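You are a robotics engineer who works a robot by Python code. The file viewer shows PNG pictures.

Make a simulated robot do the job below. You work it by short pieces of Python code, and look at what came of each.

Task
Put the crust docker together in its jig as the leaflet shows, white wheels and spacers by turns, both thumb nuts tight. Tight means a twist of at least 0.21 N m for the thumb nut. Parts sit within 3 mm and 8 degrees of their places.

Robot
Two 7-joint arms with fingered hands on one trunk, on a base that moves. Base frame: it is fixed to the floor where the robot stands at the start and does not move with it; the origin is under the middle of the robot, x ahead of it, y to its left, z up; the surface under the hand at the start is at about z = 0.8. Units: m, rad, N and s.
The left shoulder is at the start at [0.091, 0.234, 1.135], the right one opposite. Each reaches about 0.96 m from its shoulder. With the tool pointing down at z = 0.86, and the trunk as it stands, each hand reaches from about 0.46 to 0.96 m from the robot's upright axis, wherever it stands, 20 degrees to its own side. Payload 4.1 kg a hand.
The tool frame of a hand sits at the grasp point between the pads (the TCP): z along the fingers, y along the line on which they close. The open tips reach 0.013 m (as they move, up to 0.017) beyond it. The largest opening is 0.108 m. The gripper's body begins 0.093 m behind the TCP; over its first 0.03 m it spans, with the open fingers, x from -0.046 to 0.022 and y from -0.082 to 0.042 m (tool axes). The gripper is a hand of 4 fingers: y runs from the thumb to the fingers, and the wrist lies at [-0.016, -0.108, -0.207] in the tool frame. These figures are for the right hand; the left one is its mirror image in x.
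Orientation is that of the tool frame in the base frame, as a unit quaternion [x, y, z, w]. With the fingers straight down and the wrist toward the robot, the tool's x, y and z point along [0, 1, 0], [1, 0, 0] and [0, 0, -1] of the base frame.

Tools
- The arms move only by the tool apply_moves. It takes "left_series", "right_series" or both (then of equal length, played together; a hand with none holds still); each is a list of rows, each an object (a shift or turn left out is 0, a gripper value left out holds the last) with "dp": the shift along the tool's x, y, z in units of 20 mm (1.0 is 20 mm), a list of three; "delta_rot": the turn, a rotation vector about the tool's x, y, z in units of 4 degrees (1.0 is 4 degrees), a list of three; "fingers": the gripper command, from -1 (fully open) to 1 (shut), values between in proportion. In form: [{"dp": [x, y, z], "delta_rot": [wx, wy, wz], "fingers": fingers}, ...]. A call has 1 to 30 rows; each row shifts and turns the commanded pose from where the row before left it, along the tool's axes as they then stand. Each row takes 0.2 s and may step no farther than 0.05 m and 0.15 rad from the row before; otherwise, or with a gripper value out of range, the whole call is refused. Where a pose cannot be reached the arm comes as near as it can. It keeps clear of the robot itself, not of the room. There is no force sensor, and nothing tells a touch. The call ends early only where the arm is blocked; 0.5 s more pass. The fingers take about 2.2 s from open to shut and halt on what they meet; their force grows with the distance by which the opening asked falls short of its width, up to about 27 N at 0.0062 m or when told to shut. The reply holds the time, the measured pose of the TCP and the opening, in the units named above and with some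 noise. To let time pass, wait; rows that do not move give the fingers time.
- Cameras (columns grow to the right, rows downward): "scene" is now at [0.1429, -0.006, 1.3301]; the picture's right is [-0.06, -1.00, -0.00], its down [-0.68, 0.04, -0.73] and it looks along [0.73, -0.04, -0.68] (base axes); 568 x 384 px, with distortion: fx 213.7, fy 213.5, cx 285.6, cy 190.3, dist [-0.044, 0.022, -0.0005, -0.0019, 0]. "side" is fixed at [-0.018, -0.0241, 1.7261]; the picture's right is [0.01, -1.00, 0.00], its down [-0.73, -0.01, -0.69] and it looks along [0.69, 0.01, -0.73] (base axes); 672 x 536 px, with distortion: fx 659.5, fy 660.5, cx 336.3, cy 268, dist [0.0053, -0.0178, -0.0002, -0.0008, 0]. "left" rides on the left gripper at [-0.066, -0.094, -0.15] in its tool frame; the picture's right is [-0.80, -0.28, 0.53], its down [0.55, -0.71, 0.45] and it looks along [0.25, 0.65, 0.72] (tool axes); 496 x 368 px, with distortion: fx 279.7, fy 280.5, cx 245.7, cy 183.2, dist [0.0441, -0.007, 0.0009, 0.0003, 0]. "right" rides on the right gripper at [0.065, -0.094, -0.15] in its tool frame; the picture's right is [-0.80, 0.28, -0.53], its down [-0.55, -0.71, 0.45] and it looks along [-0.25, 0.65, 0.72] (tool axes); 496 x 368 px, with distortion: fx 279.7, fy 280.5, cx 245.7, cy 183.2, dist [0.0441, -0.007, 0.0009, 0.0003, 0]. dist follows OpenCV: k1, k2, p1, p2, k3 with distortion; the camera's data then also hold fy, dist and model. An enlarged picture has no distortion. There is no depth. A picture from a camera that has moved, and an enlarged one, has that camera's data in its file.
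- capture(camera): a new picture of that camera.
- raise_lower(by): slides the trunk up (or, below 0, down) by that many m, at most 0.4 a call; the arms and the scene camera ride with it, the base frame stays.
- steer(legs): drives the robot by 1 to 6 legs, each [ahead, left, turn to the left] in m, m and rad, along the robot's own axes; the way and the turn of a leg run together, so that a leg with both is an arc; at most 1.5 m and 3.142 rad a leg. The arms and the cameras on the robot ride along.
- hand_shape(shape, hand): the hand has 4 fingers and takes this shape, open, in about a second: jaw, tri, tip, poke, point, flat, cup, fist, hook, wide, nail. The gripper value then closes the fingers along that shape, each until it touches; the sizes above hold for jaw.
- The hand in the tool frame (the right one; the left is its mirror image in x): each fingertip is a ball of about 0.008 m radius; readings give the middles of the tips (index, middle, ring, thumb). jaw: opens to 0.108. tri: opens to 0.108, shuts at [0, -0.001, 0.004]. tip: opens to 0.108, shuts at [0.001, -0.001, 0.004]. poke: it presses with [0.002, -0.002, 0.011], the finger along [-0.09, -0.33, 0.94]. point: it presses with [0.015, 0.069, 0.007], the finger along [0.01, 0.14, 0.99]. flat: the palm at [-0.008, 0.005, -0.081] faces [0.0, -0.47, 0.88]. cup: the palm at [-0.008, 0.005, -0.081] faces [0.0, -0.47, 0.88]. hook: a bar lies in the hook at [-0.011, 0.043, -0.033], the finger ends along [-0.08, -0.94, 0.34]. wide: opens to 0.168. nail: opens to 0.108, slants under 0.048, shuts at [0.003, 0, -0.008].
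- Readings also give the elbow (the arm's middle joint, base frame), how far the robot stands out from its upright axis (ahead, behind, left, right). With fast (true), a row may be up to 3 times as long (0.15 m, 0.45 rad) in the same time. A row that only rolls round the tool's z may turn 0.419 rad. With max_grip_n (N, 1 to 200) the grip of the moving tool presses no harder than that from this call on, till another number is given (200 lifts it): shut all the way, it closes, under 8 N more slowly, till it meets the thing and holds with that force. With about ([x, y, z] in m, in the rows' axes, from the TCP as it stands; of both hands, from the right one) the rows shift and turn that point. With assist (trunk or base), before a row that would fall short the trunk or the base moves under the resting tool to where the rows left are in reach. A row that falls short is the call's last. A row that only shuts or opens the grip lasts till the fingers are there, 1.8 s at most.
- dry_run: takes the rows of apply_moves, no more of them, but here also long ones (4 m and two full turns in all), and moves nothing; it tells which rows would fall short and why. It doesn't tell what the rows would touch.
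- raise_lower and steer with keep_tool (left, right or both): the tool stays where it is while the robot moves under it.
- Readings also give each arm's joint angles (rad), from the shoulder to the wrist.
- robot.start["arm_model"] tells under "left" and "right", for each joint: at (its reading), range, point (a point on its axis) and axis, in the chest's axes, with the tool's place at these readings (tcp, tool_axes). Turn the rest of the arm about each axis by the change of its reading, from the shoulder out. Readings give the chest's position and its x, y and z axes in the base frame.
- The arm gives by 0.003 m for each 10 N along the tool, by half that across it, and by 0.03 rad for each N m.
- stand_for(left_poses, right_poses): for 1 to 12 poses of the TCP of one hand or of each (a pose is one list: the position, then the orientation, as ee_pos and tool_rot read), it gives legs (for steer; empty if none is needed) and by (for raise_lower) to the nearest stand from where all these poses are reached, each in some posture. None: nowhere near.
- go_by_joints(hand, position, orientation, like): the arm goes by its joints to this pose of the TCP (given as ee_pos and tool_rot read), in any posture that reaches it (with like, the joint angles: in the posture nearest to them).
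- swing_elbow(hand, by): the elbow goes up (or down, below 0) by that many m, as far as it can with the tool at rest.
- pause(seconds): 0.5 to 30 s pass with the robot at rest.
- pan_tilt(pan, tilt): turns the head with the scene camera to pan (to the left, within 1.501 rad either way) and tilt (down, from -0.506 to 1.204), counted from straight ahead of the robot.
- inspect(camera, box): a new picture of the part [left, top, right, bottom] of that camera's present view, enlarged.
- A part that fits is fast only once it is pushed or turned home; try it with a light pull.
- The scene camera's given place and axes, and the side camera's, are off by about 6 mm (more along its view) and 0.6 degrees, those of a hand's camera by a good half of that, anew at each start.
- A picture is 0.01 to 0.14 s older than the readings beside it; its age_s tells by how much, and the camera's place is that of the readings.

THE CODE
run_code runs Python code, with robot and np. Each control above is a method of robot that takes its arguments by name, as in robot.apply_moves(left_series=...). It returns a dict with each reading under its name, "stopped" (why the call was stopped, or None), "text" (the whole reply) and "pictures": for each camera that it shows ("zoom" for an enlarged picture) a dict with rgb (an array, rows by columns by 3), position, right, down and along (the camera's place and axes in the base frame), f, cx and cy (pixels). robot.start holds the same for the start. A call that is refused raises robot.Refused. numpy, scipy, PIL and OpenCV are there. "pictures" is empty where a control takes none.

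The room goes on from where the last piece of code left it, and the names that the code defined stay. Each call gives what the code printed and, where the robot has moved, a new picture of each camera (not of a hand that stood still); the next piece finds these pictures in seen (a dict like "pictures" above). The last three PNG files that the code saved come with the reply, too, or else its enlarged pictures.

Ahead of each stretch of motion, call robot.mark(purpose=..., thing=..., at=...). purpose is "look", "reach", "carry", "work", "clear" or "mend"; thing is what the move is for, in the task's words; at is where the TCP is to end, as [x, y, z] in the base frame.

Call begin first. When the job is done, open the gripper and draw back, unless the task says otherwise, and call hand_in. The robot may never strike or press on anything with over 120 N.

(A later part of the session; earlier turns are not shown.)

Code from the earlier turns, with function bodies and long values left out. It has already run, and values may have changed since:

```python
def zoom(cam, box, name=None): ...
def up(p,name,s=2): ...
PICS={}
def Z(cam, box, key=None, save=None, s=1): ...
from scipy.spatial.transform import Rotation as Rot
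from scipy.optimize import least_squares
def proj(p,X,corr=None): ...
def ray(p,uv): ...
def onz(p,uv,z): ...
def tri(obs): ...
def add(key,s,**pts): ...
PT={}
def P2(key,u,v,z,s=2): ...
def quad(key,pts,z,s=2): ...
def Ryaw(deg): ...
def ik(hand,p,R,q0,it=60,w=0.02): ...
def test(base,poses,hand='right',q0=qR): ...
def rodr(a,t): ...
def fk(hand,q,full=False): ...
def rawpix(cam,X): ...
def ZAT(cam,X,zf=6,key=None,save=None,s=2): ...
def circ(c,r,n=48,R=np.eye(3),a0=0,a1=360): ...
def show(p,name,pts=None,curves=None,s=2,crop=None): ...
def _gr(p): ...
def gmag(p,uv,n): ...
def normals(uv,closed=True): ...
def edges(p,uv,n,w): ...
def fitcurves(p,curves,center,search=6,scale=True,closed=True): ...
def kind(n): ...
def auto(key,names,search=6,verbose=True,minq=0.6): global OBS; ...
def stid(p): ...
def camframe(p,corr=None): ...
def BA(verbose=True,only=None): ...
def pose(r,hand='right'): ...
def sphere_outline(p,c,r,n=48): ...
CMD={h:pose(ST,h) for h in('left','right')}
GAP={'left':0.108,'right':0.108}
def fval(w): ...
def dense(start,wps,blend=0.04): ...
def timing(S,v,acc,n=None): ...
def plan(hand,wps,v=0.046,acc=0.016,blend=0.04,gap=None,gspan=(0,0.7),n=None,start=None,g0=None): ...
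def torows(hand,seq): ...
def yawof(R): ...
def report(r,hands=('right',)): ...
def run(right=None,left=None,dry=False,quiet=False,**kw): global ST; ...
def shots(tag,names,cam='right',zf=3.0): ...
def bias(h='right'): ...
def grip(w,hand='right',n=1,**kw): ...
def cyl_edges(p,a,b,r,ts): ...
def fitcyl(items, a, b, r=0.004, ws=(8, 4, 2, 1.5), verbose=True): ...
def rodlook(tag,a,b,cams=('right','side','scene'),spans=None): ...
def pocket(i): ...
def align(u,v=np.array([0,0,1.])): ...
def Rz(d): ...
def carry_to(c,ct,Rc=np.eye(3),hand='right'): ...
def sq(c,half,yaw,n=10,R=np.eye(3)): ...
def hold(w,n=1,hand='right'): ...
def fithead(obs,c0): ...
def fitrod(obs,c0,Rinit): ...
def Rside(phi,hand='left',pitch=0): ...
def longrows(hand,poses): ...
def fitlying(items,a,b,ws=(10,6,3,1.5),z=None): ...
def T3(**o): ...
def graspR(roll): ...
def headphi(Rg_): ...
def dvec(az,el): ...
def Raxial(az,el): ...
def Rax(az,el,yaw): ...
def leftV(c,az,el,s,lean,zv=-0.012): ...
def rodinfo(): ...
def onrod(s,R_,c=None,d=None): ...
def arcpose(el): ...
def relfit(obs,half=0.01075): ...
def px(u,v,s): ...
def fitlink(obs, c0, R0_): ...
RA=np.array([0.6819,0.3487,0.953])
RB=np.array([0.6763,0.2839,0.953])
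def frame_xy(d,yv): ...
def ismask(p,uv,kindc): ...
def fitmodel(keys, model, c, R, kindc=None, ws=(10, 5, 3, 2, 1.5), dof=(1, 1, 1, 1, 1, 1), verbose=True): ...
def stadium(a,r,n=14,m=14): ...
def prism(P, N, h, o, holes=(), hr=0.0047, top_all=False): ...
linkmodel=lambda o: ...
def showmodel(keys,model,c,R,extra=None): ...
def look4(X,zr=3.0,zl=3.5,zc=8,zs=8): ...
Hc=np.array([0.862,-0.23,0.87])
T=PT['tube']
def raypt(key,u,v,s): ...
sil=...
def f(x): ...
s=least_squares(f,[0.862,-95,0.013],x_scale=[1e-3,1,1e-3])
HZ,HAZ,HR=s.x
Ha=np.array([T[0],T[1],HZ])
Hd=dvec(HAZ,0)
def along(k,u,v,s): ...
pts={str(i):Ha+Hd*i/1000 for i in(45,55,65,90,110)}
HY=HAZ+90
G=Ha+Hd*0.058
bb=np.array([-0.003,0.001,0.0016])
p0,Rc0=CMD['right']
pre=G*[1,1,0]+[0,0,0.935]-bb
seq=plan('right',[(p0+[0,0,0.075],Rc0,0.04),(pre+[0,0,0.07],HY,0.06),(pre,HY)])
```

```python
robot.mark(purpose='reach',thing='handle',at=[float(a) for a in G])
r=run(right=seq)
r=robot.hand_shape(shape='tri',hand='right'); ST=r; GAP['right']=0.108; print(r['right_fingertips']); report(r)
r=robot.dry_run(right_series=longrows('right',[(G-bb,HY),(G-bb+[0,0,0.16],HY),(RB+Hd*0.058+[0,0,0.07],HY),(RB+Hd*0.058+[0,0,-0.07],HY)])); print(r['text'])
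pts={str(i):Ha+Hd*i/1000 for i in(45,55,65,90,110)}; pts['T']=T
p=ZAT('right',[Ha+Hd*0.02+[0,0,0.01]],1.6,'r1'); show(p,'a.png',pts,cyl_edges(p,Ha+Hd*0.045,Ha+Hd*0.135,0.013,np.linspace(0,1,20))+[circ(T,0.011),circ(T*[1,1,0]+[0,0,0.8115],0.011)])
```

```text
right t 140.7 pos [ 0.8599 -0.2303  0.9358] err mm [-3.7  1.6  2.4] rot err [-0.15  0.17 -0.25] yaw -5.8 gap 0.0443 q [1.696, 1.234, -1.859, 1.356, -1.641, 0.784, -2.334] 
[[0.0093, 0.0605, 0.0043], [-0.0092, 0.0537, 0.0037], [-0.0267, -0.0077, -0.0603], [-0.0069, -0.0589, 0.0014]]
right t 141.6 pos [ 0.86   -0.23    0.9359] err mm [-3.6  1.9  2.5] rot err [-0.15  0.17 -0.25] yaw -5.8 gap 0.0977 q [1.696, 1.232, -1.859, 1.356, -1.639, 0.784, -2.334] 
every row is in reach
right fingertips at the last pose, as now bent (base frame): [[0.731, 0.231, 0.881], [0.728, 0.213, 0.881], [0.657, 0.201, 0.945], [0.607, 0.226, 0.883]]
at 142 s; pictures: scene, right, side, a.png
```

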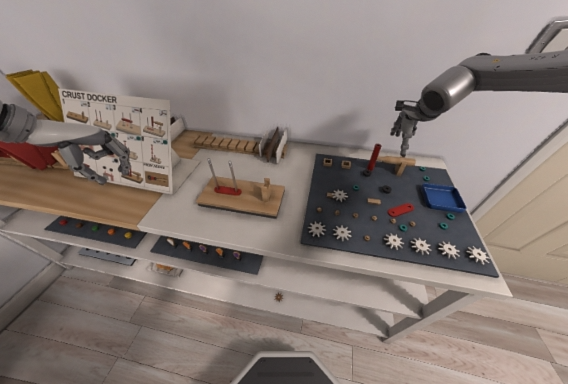

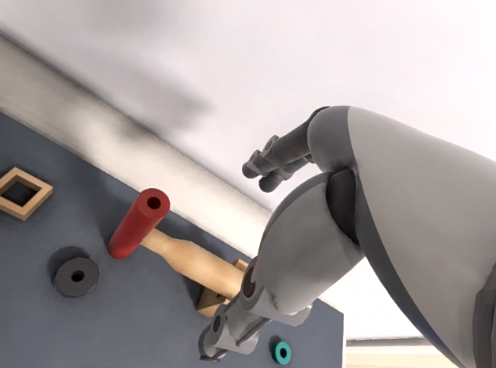

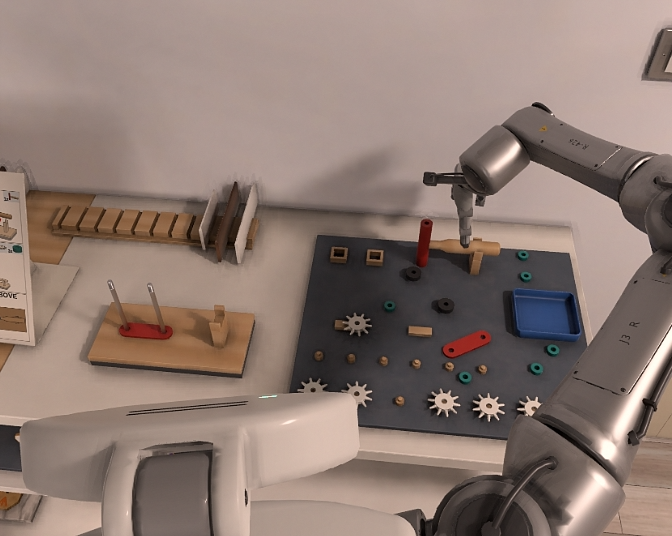

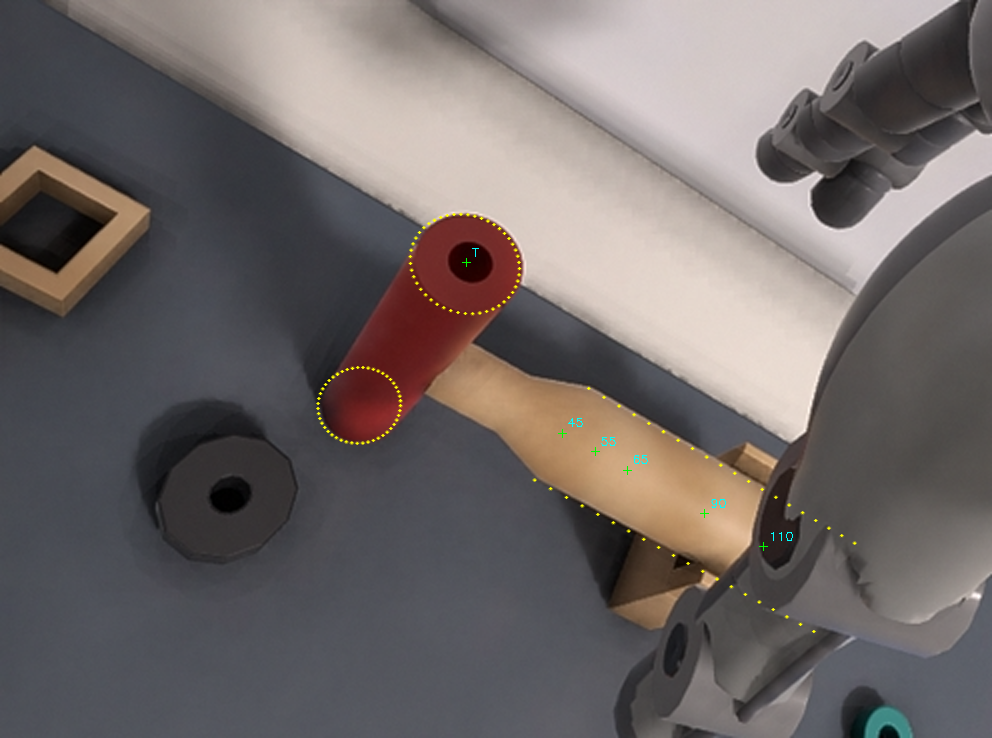

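```python
bb=np.array([-0.0032,0.0015,0.002])
G=Ha+Hd*0.058+[0.0003,0,-0.0005]
seq=plan('right',[(G-bb,HY)],gap=0.042,gspan=(0,0.9),n=7)
r=run(right=seq); print(r['right_fingertips'])
r=grip(0.0,n=2,max_grip_n=18)
pts={str(i):Ha+Hd*i/1000 for i in(45,65,90)}; pts['T']=T
p=ZAT('right',[Ha+Hd*0.02+[0,0,0.01]],1.6,'r1'); show(p,'a.png',pts,[circ(T,0.011),circ(T*[1,1,0]+[0,0,0.8115],0.011)])
p=ZAT('scene',[G],8,'c2'); show(p,'b.png',pts,[circ(T,0.011),circ(T*[1,1,0]+[0,0,0.8115],0.011)])
```

```text
right t 143.7 pos [ 0.8604 -0.2307  0.8633] err mm [-3.7  1.7  1.8] rot err [-0.15  0.17 -0.25] yaw -5.8 gap 0.0428 q [1.611, 1.173, -1.904, 1.339, -1.723, 0.674, -2.232] 
[[0.0091, 0.0278, 0.0045], [-0.0093, 0.0288, 0.0039], [-0.0267, -0.0077, -0.0603], [-0.0019, -0.0283, 0.0031]]
right t 145.8 pos [ 0.8604 -0.231   0.861 ] err mm [-3.7  1.4 -0.5] rot err [ 0.01  0.16 -0.25] yaw -5.8 gap 0.0212 q [1.611, 1.175, -1.904, 1.339, -1.723, 0.672, -2.232] 
[[0.0085, 0.017, 0.0044], [-0.0092, 0.017, 0.0037], [-0.0272, -0.0074, -0.0682], [-0.0015, -0.0175, 0.0035]]
at 146 s; pictures: scene, right, side, a.png, b.png
```

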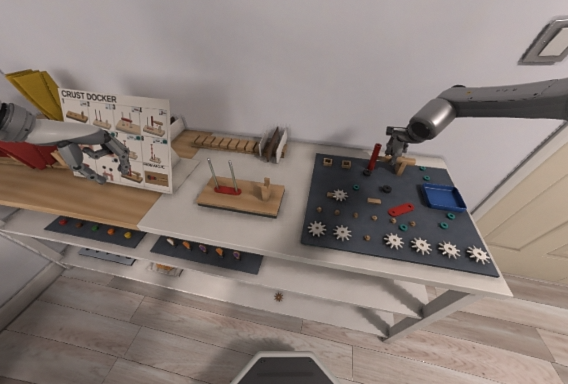

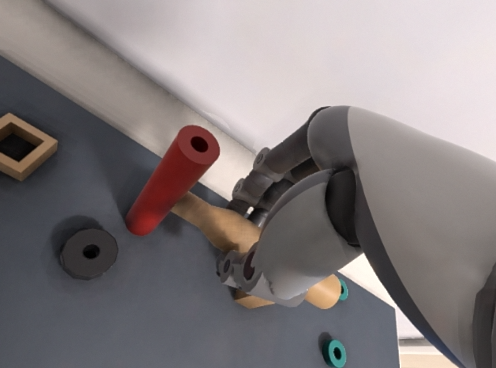

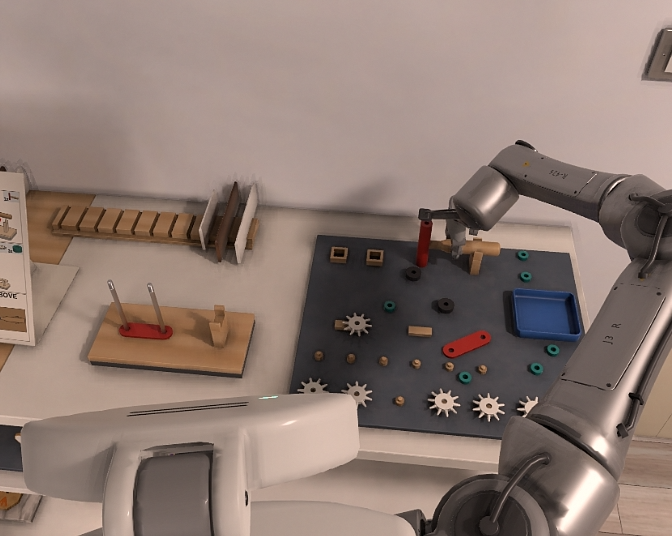

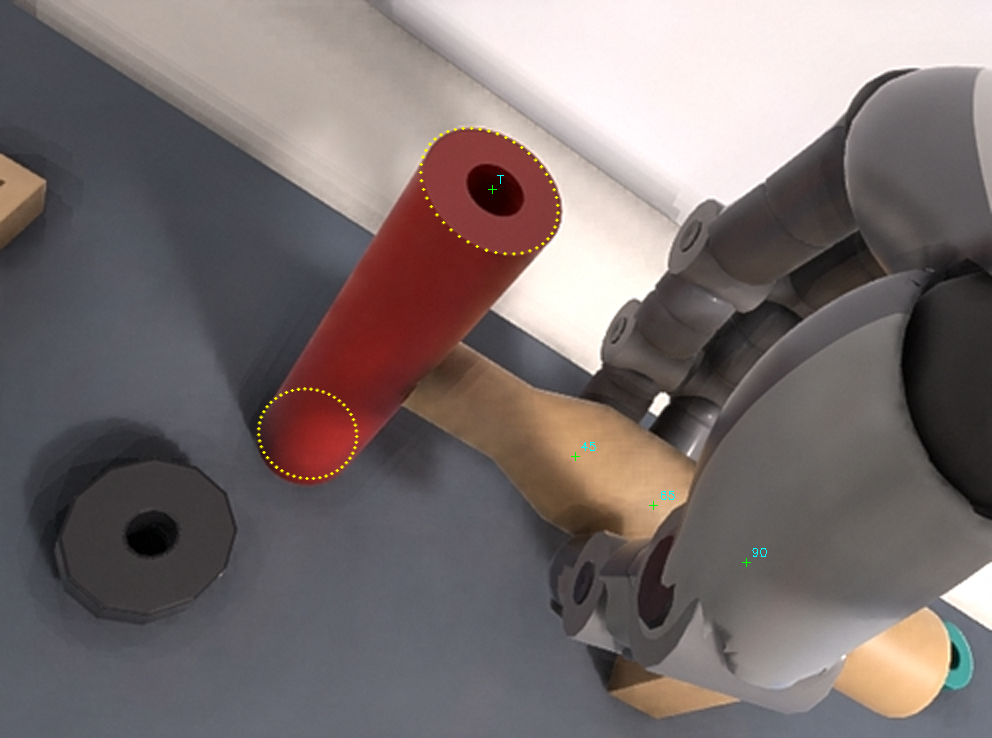

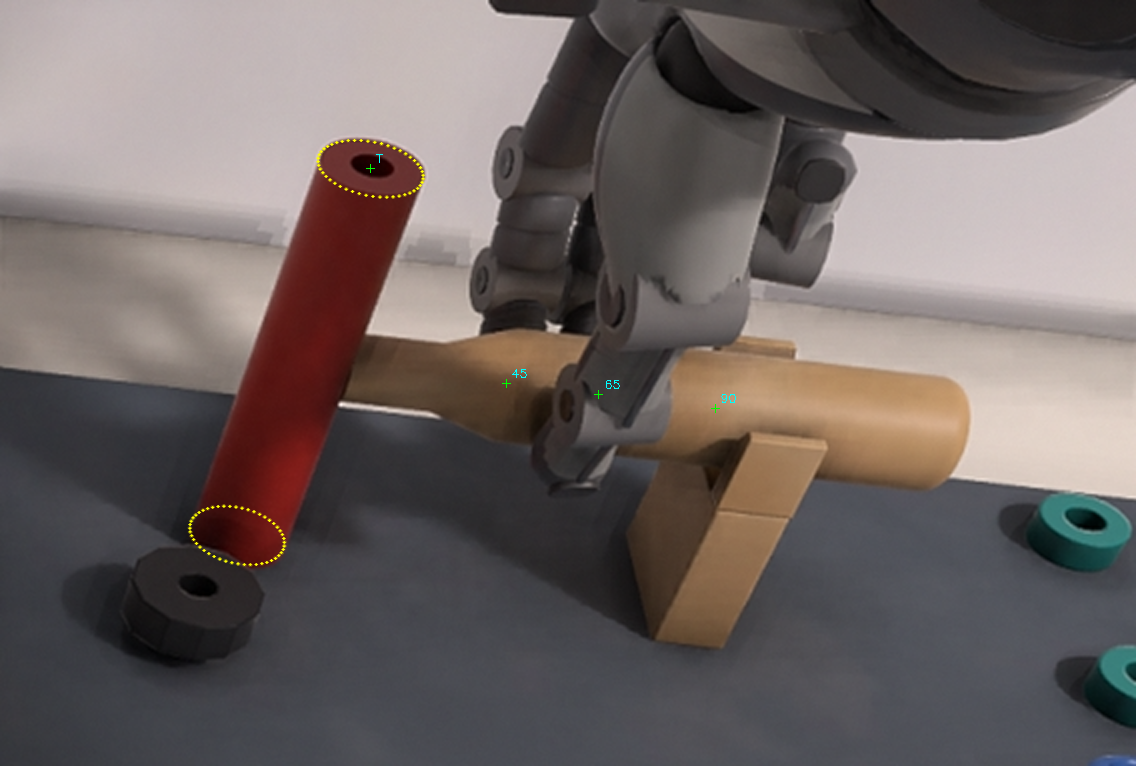

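```python
robot.mark(purpose='carry',thing='handle',at=[float(a) for a in (RB+Hd*0.058)*[1,1,0]+[0,0,0.884]])
p0,Rc0=CMD['right']; pm0,Rm0=pose(ST)
seq=plan('right',[(p0+[0,0,0.04],Rc0)],v=0.015,acc=0.005)
r=run(right=seq); print(r['right_fingertips']); pm,Rm=pose(ST)
TL=0.105
def tubemodel(o,ro=0.011,ri=0.0045):
    th=np.linspace(0,2*np.pi,36,endpoint=False); U=np.c_[np.cos(th),np.sin(th),0*th]; Tg=np.cross([0,0,1.],U)
    near=(U@o>ro); up_=o[2]>0
    a=np.arctan2(o[1],o[0]); b=np.arccos(ro/np.hypot(*o[:2])); zs=np.linspace(-TL+0.003,-0.003,25)
    P=[U*ro,U[::2]*ri,U[near]*ro+[0,0,-TL]] if up_ else [U[near]*ro,U[near]*ro+[0,0,-TL]]
    Tn=[Tg,Tg[::2],Tg[near]] if up_ else [Tg[near],Tg[near]]
    N=[U,-U[::2],U[near]] if up_ else [U[near]*0+[0,0,1],U[near]]
    for sg in(1,-1):
        u=np.array([np.cos(a+sg*b),np.sin(a+sg*b),0]); P.append(u*ro+np.outer(zs,[0,0,1])); Tn.append(np.tile([0,0,1.],(25,1))); N.append(np.tile(u,(25,1)))
    return np.vstack(P),np.vstack(Tn),np.vstack(N)
X=T+pm-pm0
ZAT('right',[X+[0,-0.01,-0.04]],2,'r1'); ZAT('scene',[X+[0,-0.03,-0.05]],8,'c2'); ZAT('side',[X+[0,-0.03,-0.05]],7,'s2')
c,Rh=fitmodel(['r1','c2','s2'],tubemodel,X,np.eye(3),'red',ws=(14,8,5,3,2,1.5),dof=(1,1,1,1,1,0)); print(c-X,np.degrees(Rh[:2,2]))
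showmodel(['r1','c2','s2'],tubemodel,c,Rh)
```

```text
right t 147.5 pos [ 0.8609 -0.2312  0.9034] err mm [-3.2  1.2  1.9] rot err [-0.15  0.17 -0.25] yaw -5.8 gap 0.0212 q [1.66, 1.211, -1.878, 1.354, -1.676, 0.733, -2.29] 
[[0.0085, 0.017, 0.0044], [-0.0092, 0.017, 0.0037], [-0.0271, -0.0045, -0.0709], [-0.0015, -0.0175, 0.0035]]
c [ 0.8654 -0.1741  0.9563] n [('right', 98), ('scene', 82), ('side', 90)] med res 0.23
[-0.0013 -0.0007 -0.0017] [ 0.5809 -0.2839]
at 148 s; pictures: scene, right, side, a.png, b.png, c.png
```

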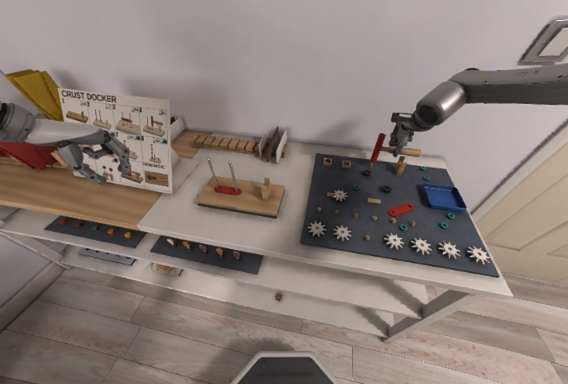

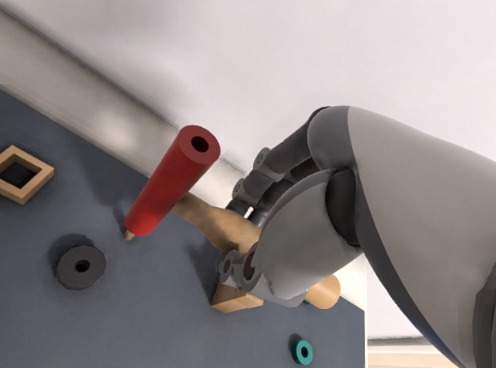

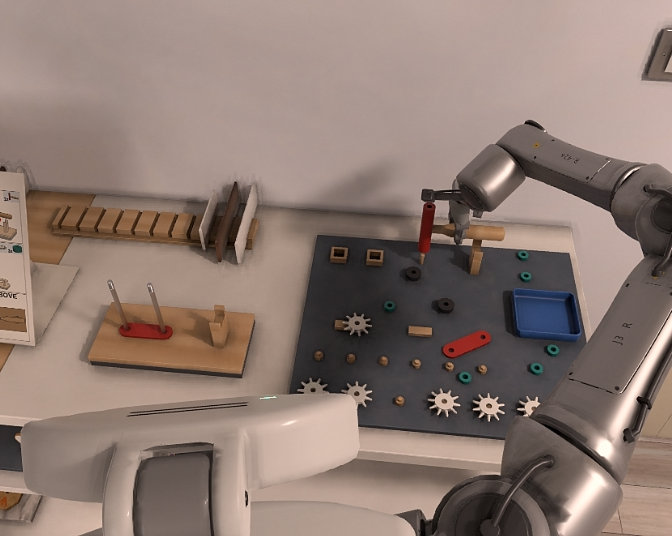

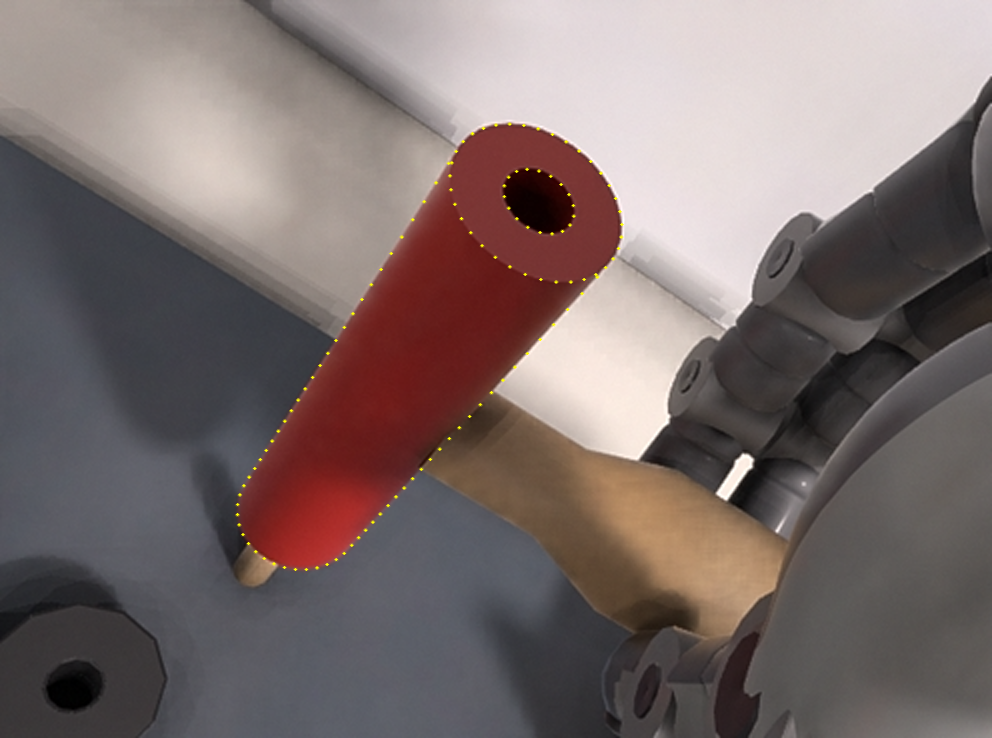

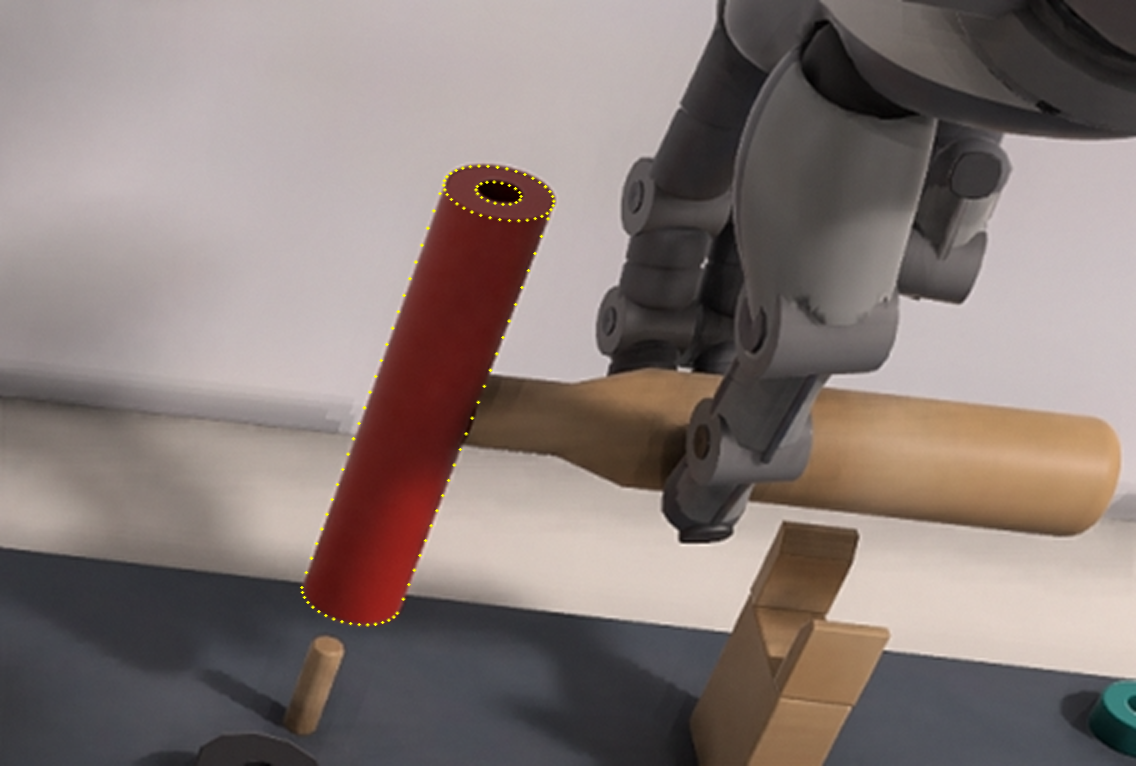

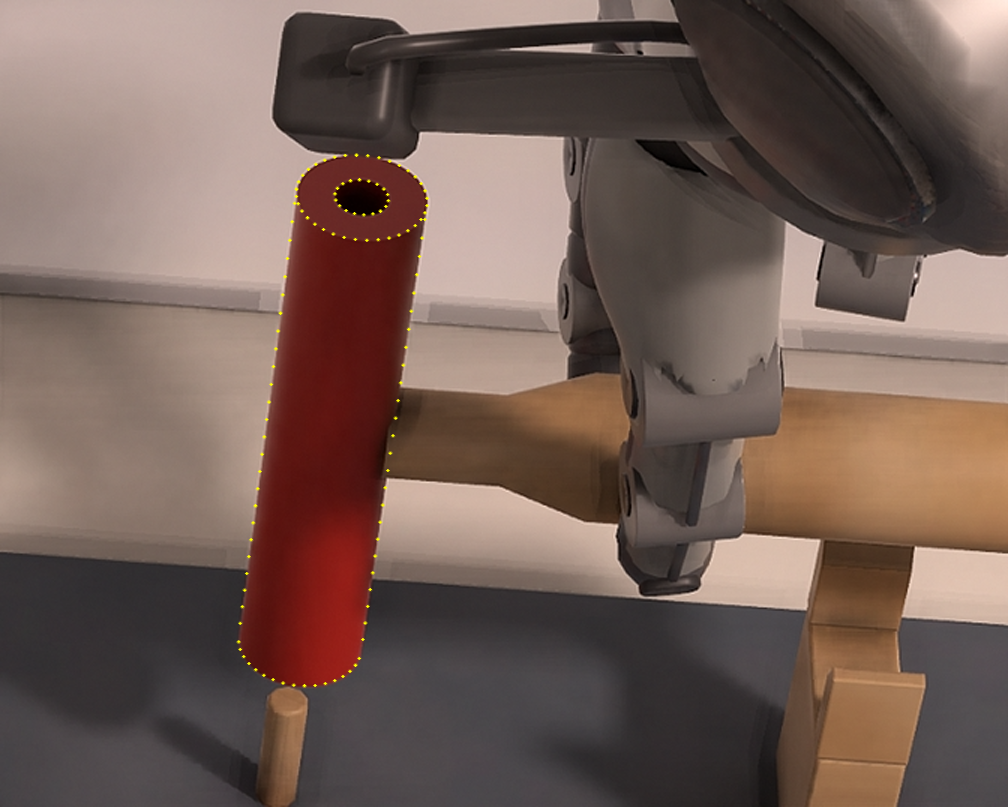

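```python
Rc=Rz(0.6)@align(Rh[:,2],np.array([0,0,1.])) if 1 else None
print(np.degrees(Rot.from_matrix(Rc).as_rotvec()))
cw=RB+[0,0,TL+0.012]
tg,Rt=carry_to(c,cw,Rc); tg=tg+[-0.0007,0,0]
p0,Rc0=CMD['right']
seq=plan('right',[(p0+[-0.01,0.03,0.125],Rc0,0.10),(tg+[0,0,0.012],Rt,0.015),(tg,Rt)],v=0.044,acc=0.010)
r=run(right=seq); print(r['right_fingertips']); pm,Rm=pose(ST)
def looktube(cw):
    ZAT('right',[cw+[0,-0.01,-0.06]],1.6,'r1'); ZAT('scene',[cw+[0,0,-0.07]],6,'c2'); ZAT('side',[cw+[0,0,-0.07]],6,'s2'); ZAT('left',[cw+[0,0,-0.075]],2.2,'l1')
    c,Rh=fitmodel(['l1','c2','s2'],tubemodel,cw,np.eye(3),'red',ws=(14,8,5,3,2,1.5),dof=(1,1,1,1,1,0)); print('bottom-RB mm',((c-TL*Rh[:,2]-RB)*1000).round(1),'tilt',np.degrees(Rh[:2,2]).round(2))
    showmodel(['r1','l1','s2'],tubemodel,c,Rh,{'rA':RA,'rB':RB}); return c,Rh
c,Rh=looktube(cw)
```

```text
[-0.2808 -0.5824  0.6   ]
right t 152.4 pos [0.6717 0.2272 1.0156] err mm [-3.8  1.9  0.1] rot err [-0.07  0.11 -0.2 ] yaw -5.1 gap 0.0207 q [2.112, 0.449, -1.733, 1.456, -1.627, 1.276, -1.482] 
[[0.0102, 0.0162, 0.0031], [-0.0092, 0.017, 0.0037], [-0.0271, -0.0045, -0.0709], [-0.0008, -0.0182, 0.0029]]
c [0.6781 0.2858 1.0694] n [('left', 32), ('scene', 80), ('side', 38)] med res 0.23
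bottom-RB mm [ 1.2  0.2 11.4] tilt [0.34 0.92]
at 152 s; pictures: scene, right, side, a.png, b.png, c.png
```

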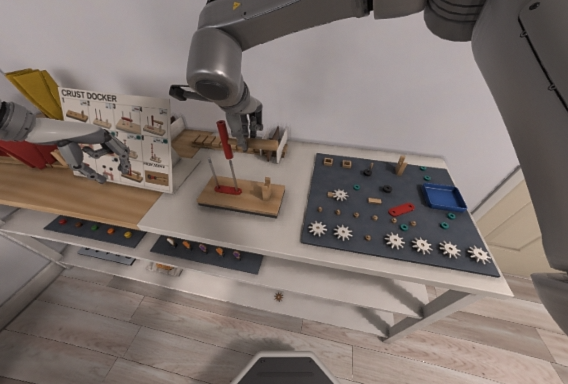

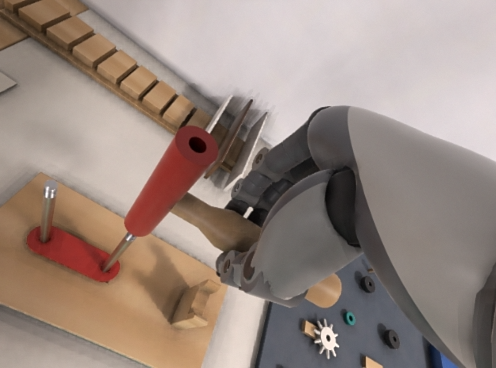

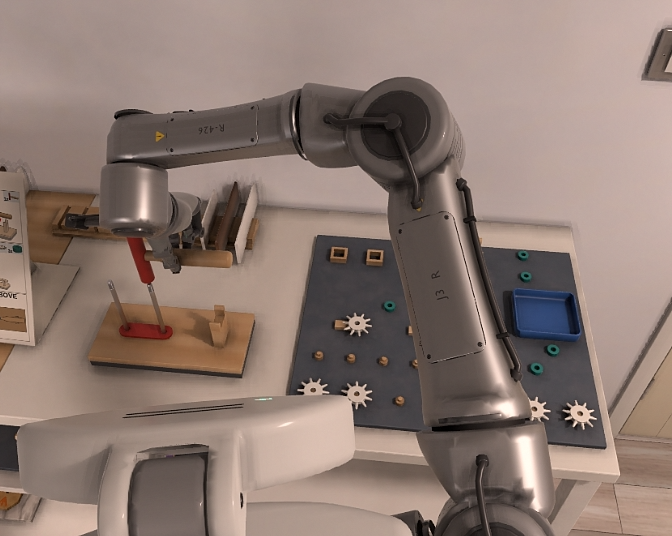

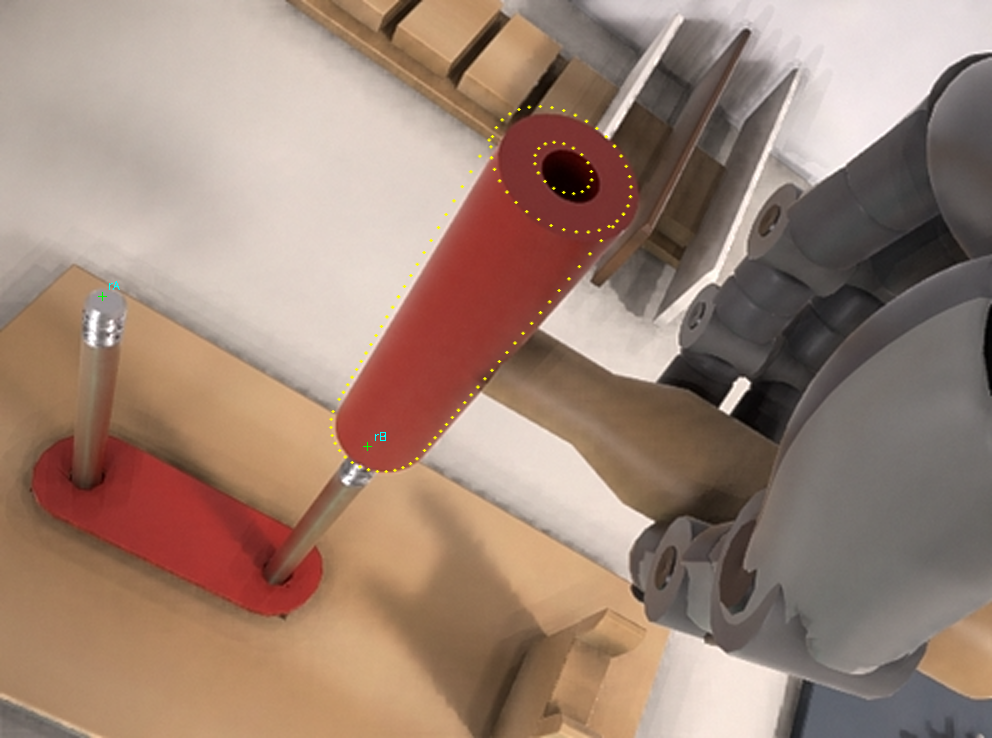

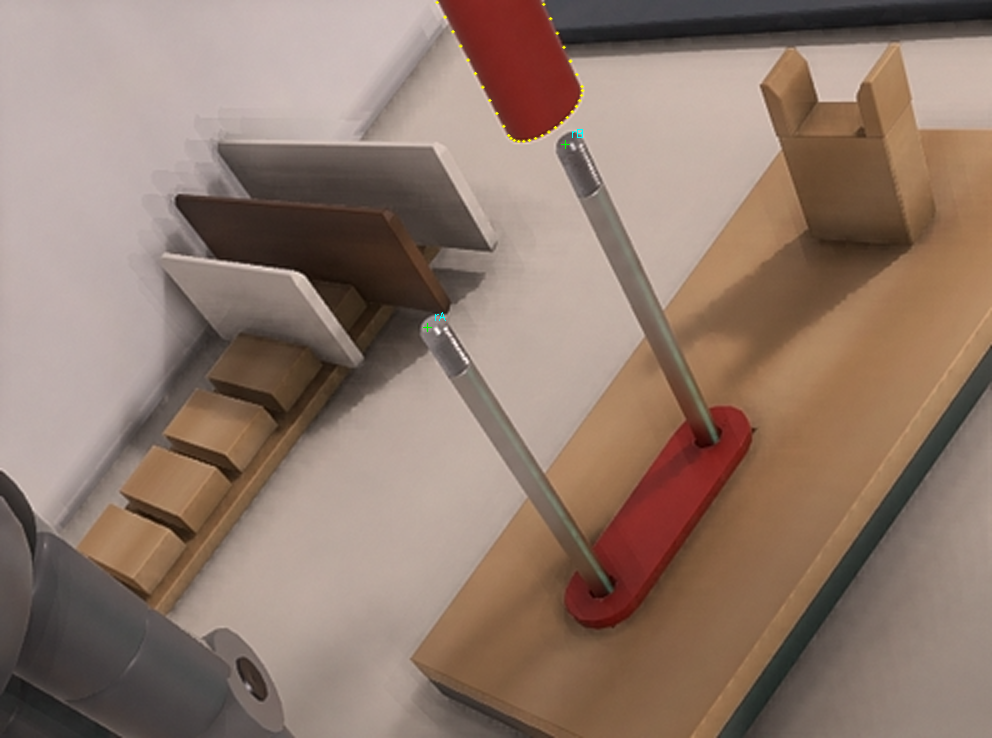

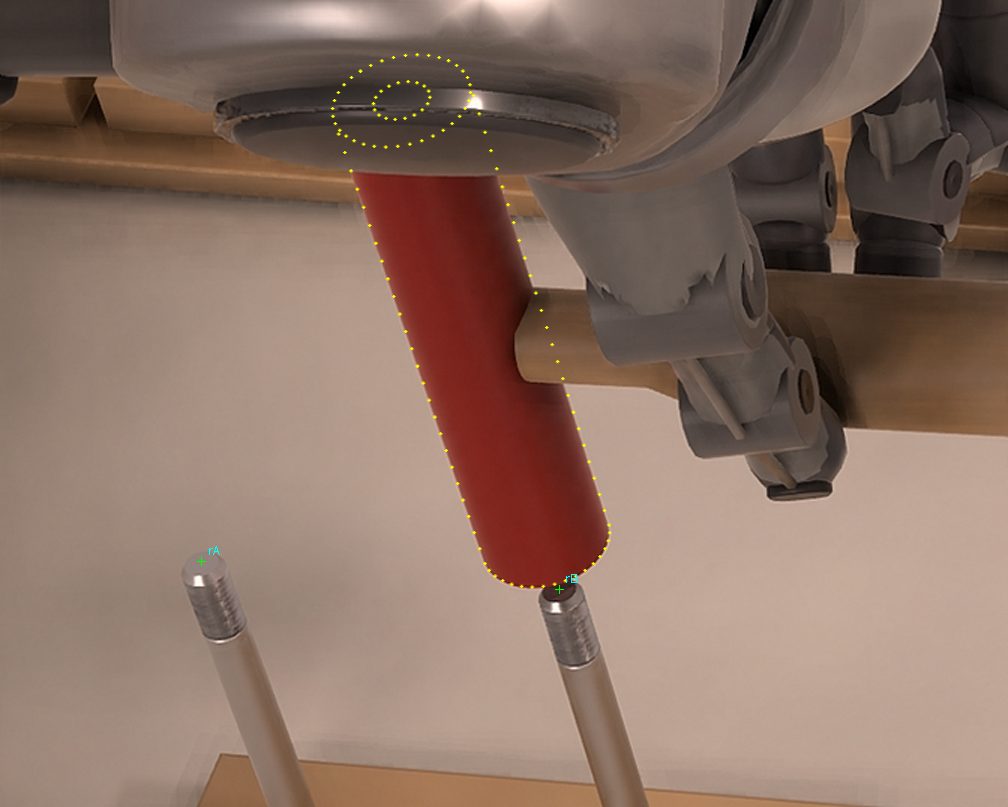

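```python
def rodnow(R_,keys=('l1','c2','s2'),span=(0.35,0.85)):
    a,b=fitcyl([(PICS[k],*span) for k in keys],R_-[0,0,0.127],R_,ws=(6,3,2,1.5)); return b
b=rodnow(RB); a=rodnow(RA)
print('bottom - tip',((c-TL*Rh[:,2]-b)*1000).round(1))
```

```text
axis [0.6753 0.2835 0.826 ] [0.6755 0.2836 0.953 ] tilt deg [0.09 0.06] med res 0.12
axis [0.6806 0.3482 0.826 ] [0.6807 0.3483 0.953 ] tilt deg [0.06 0.02] med res 0.23
bottom - tip [ 2.   0.5 11.4]
at 152 s; pictures: none, as the robot has not moved
```

```python
Rc=align(Rh[:,2],np.array([0,0,1.]))
tg,Rt=carry_to(c-TL*Rh[:,2],b+[0,0,0.0025],Rc)
r=run(right=plan('right',[(tg,Rt)],v=0.006,acc=0.004))
c,Rh=looktube(RB+[0,0,TL+0.0025]); b=rodnow(RB,span=(0.3,0.8)); print('bottom - tip',((c-TL*Rh[:,2]-b)*1000).round(1))
```

```text
right t 153.7 pos [0.6701 0.2251 1.0065] err mm [-3.1  1.2  0.8] rot err [-0.1   0.18 -0.2 ] yaw -5.1 gap 0.0207 q [2.103, 0.454, -1.738, 1.487, -1.649, 1.257, -1.44] 
c [0.6751 0.2833 1.0607] n [('left', 36), ('scene', 101), ('side', 36)] med res 0.23
bottom-RB mm [-1.2 -0.7  2.7] tilt [0.01 0.03]
axis [0.6754 0.2835 0.826 ] [0.6755 0.2836 0.953 ] tilt deg [0.06 0.01] med res 0.04
bottom - tip [-0.4 -0.3  2.7]
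at 154 s; pictures: scene, right, side, a.png, b.png, c.png
```

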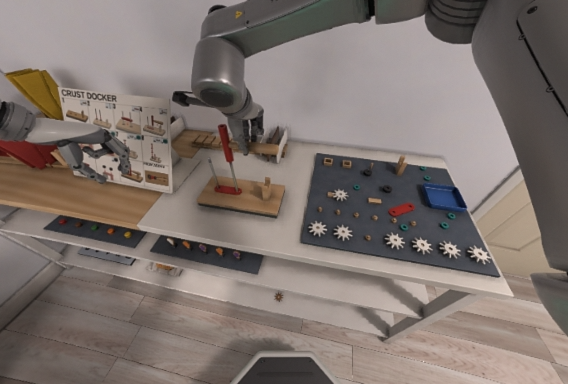

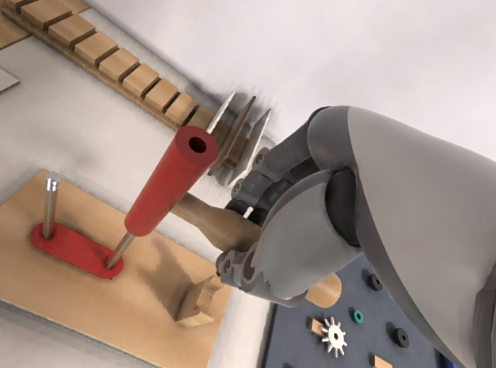

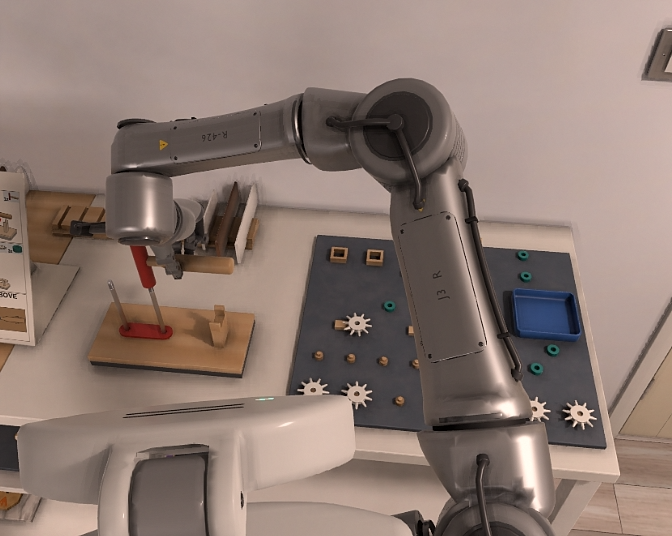

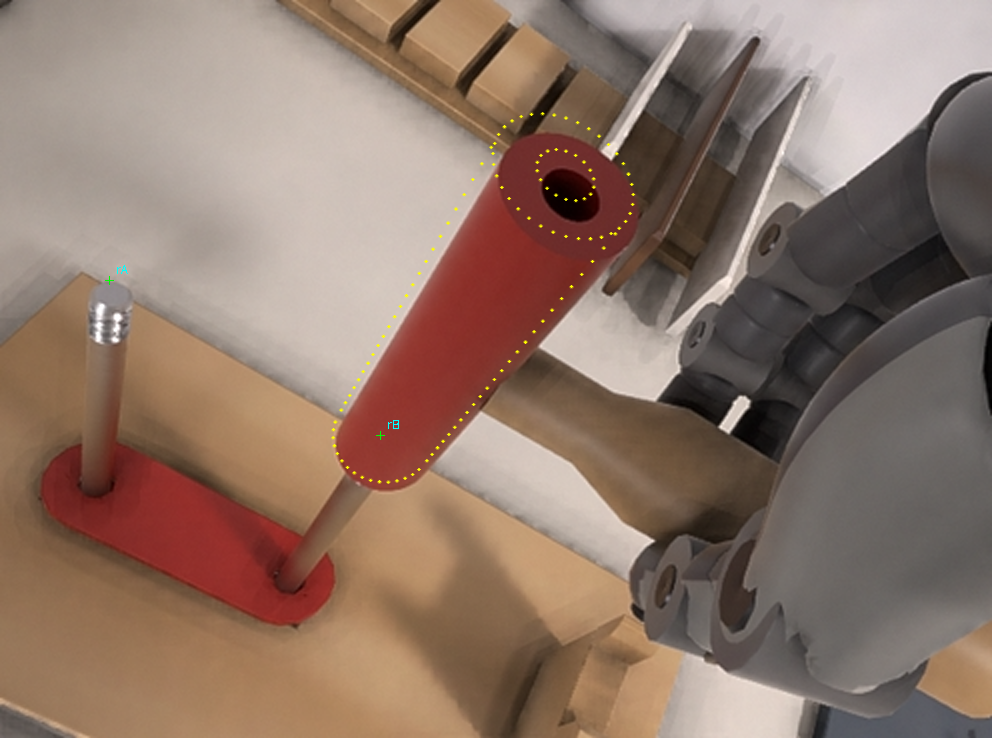

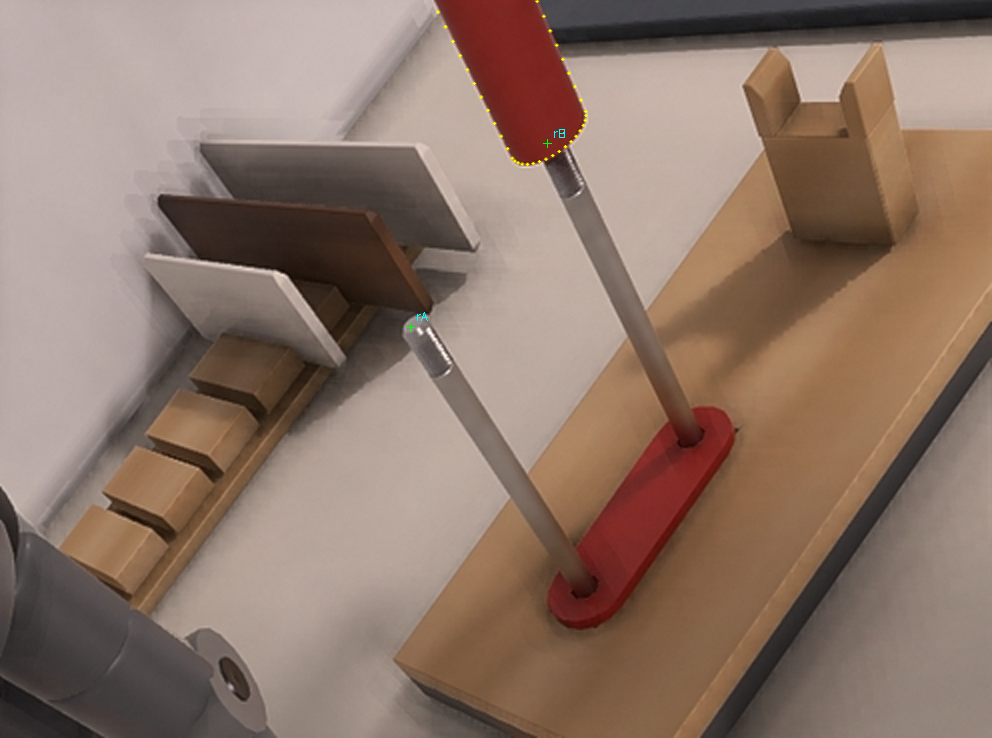

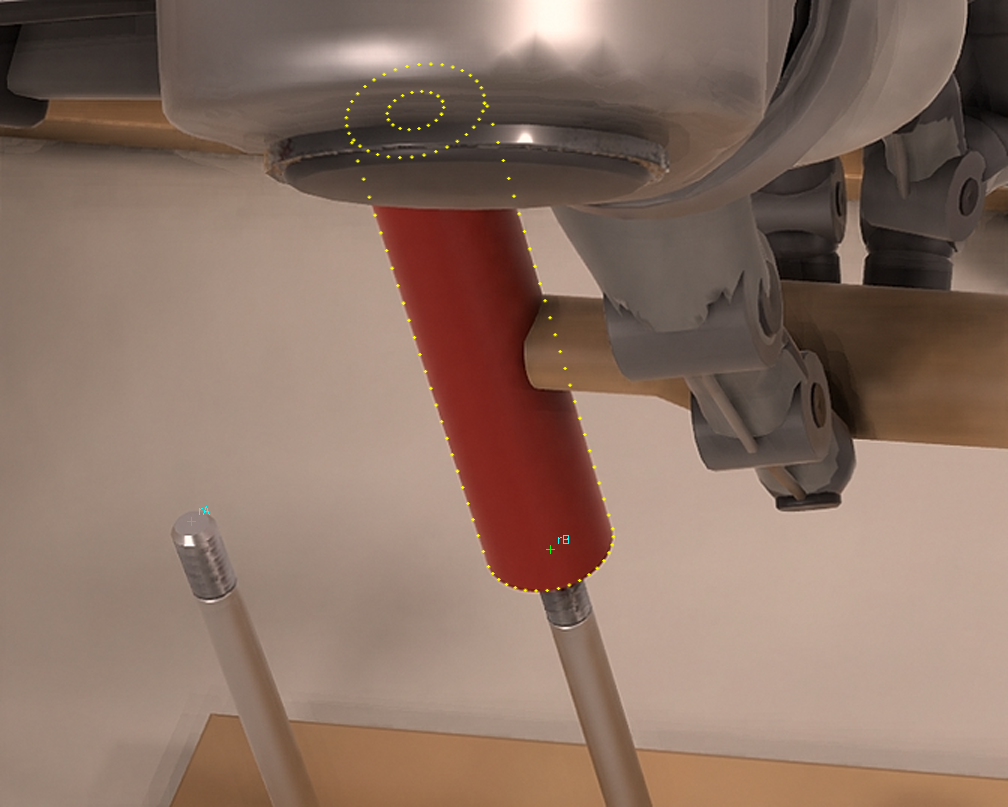

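```python
RA=np.array([0.6810,0.3484,0.953]); RB=np.array([0.6756,0.2836,0.953])
p0,Rc0=CMD['right']
r=run(right=[(p0+[0.0002,0.0002,-d],Rc0,0.0) for d in(0.0015,0.004,0.007,0.010,0.012)])
c,Rh=looktube(RB+[0,0,TL-0.0095]); b=rodnow(RB,span=(0.25,0.7)); print('bottom - tip',((c-TL*Rh[:,2]-b)*1000).round(1))
```

```text
right t 155.2 pos [0.6715 0.2246 0.9953] err mm [-1.9  0.5  1.6] rot err [-0.11  0.18 -0.04] yaw -4.9 gap 0.0207 q [2.089, 0.443, -1.745, 1.491, -1.665, 1.248, -1.422] 
c [0.6754 0.2835 1.0489] n [('left', 40), ('scene', 102), ('side', 36)] med res 0.24
bottom-RB mm [-0.2 -0.2 -9.1] tilt [-0.02  0.04]
axis [0.6754 0.2835 0.826 ] [0.6756 0.2835 0.953 ] tilt deg [ 0.08 -0.  ] med res 0.21
bottom - tip [-0.2 -0.  -9.1]
at 155 s; pictures: scene, right, side, a.png, b.png, c.png
```

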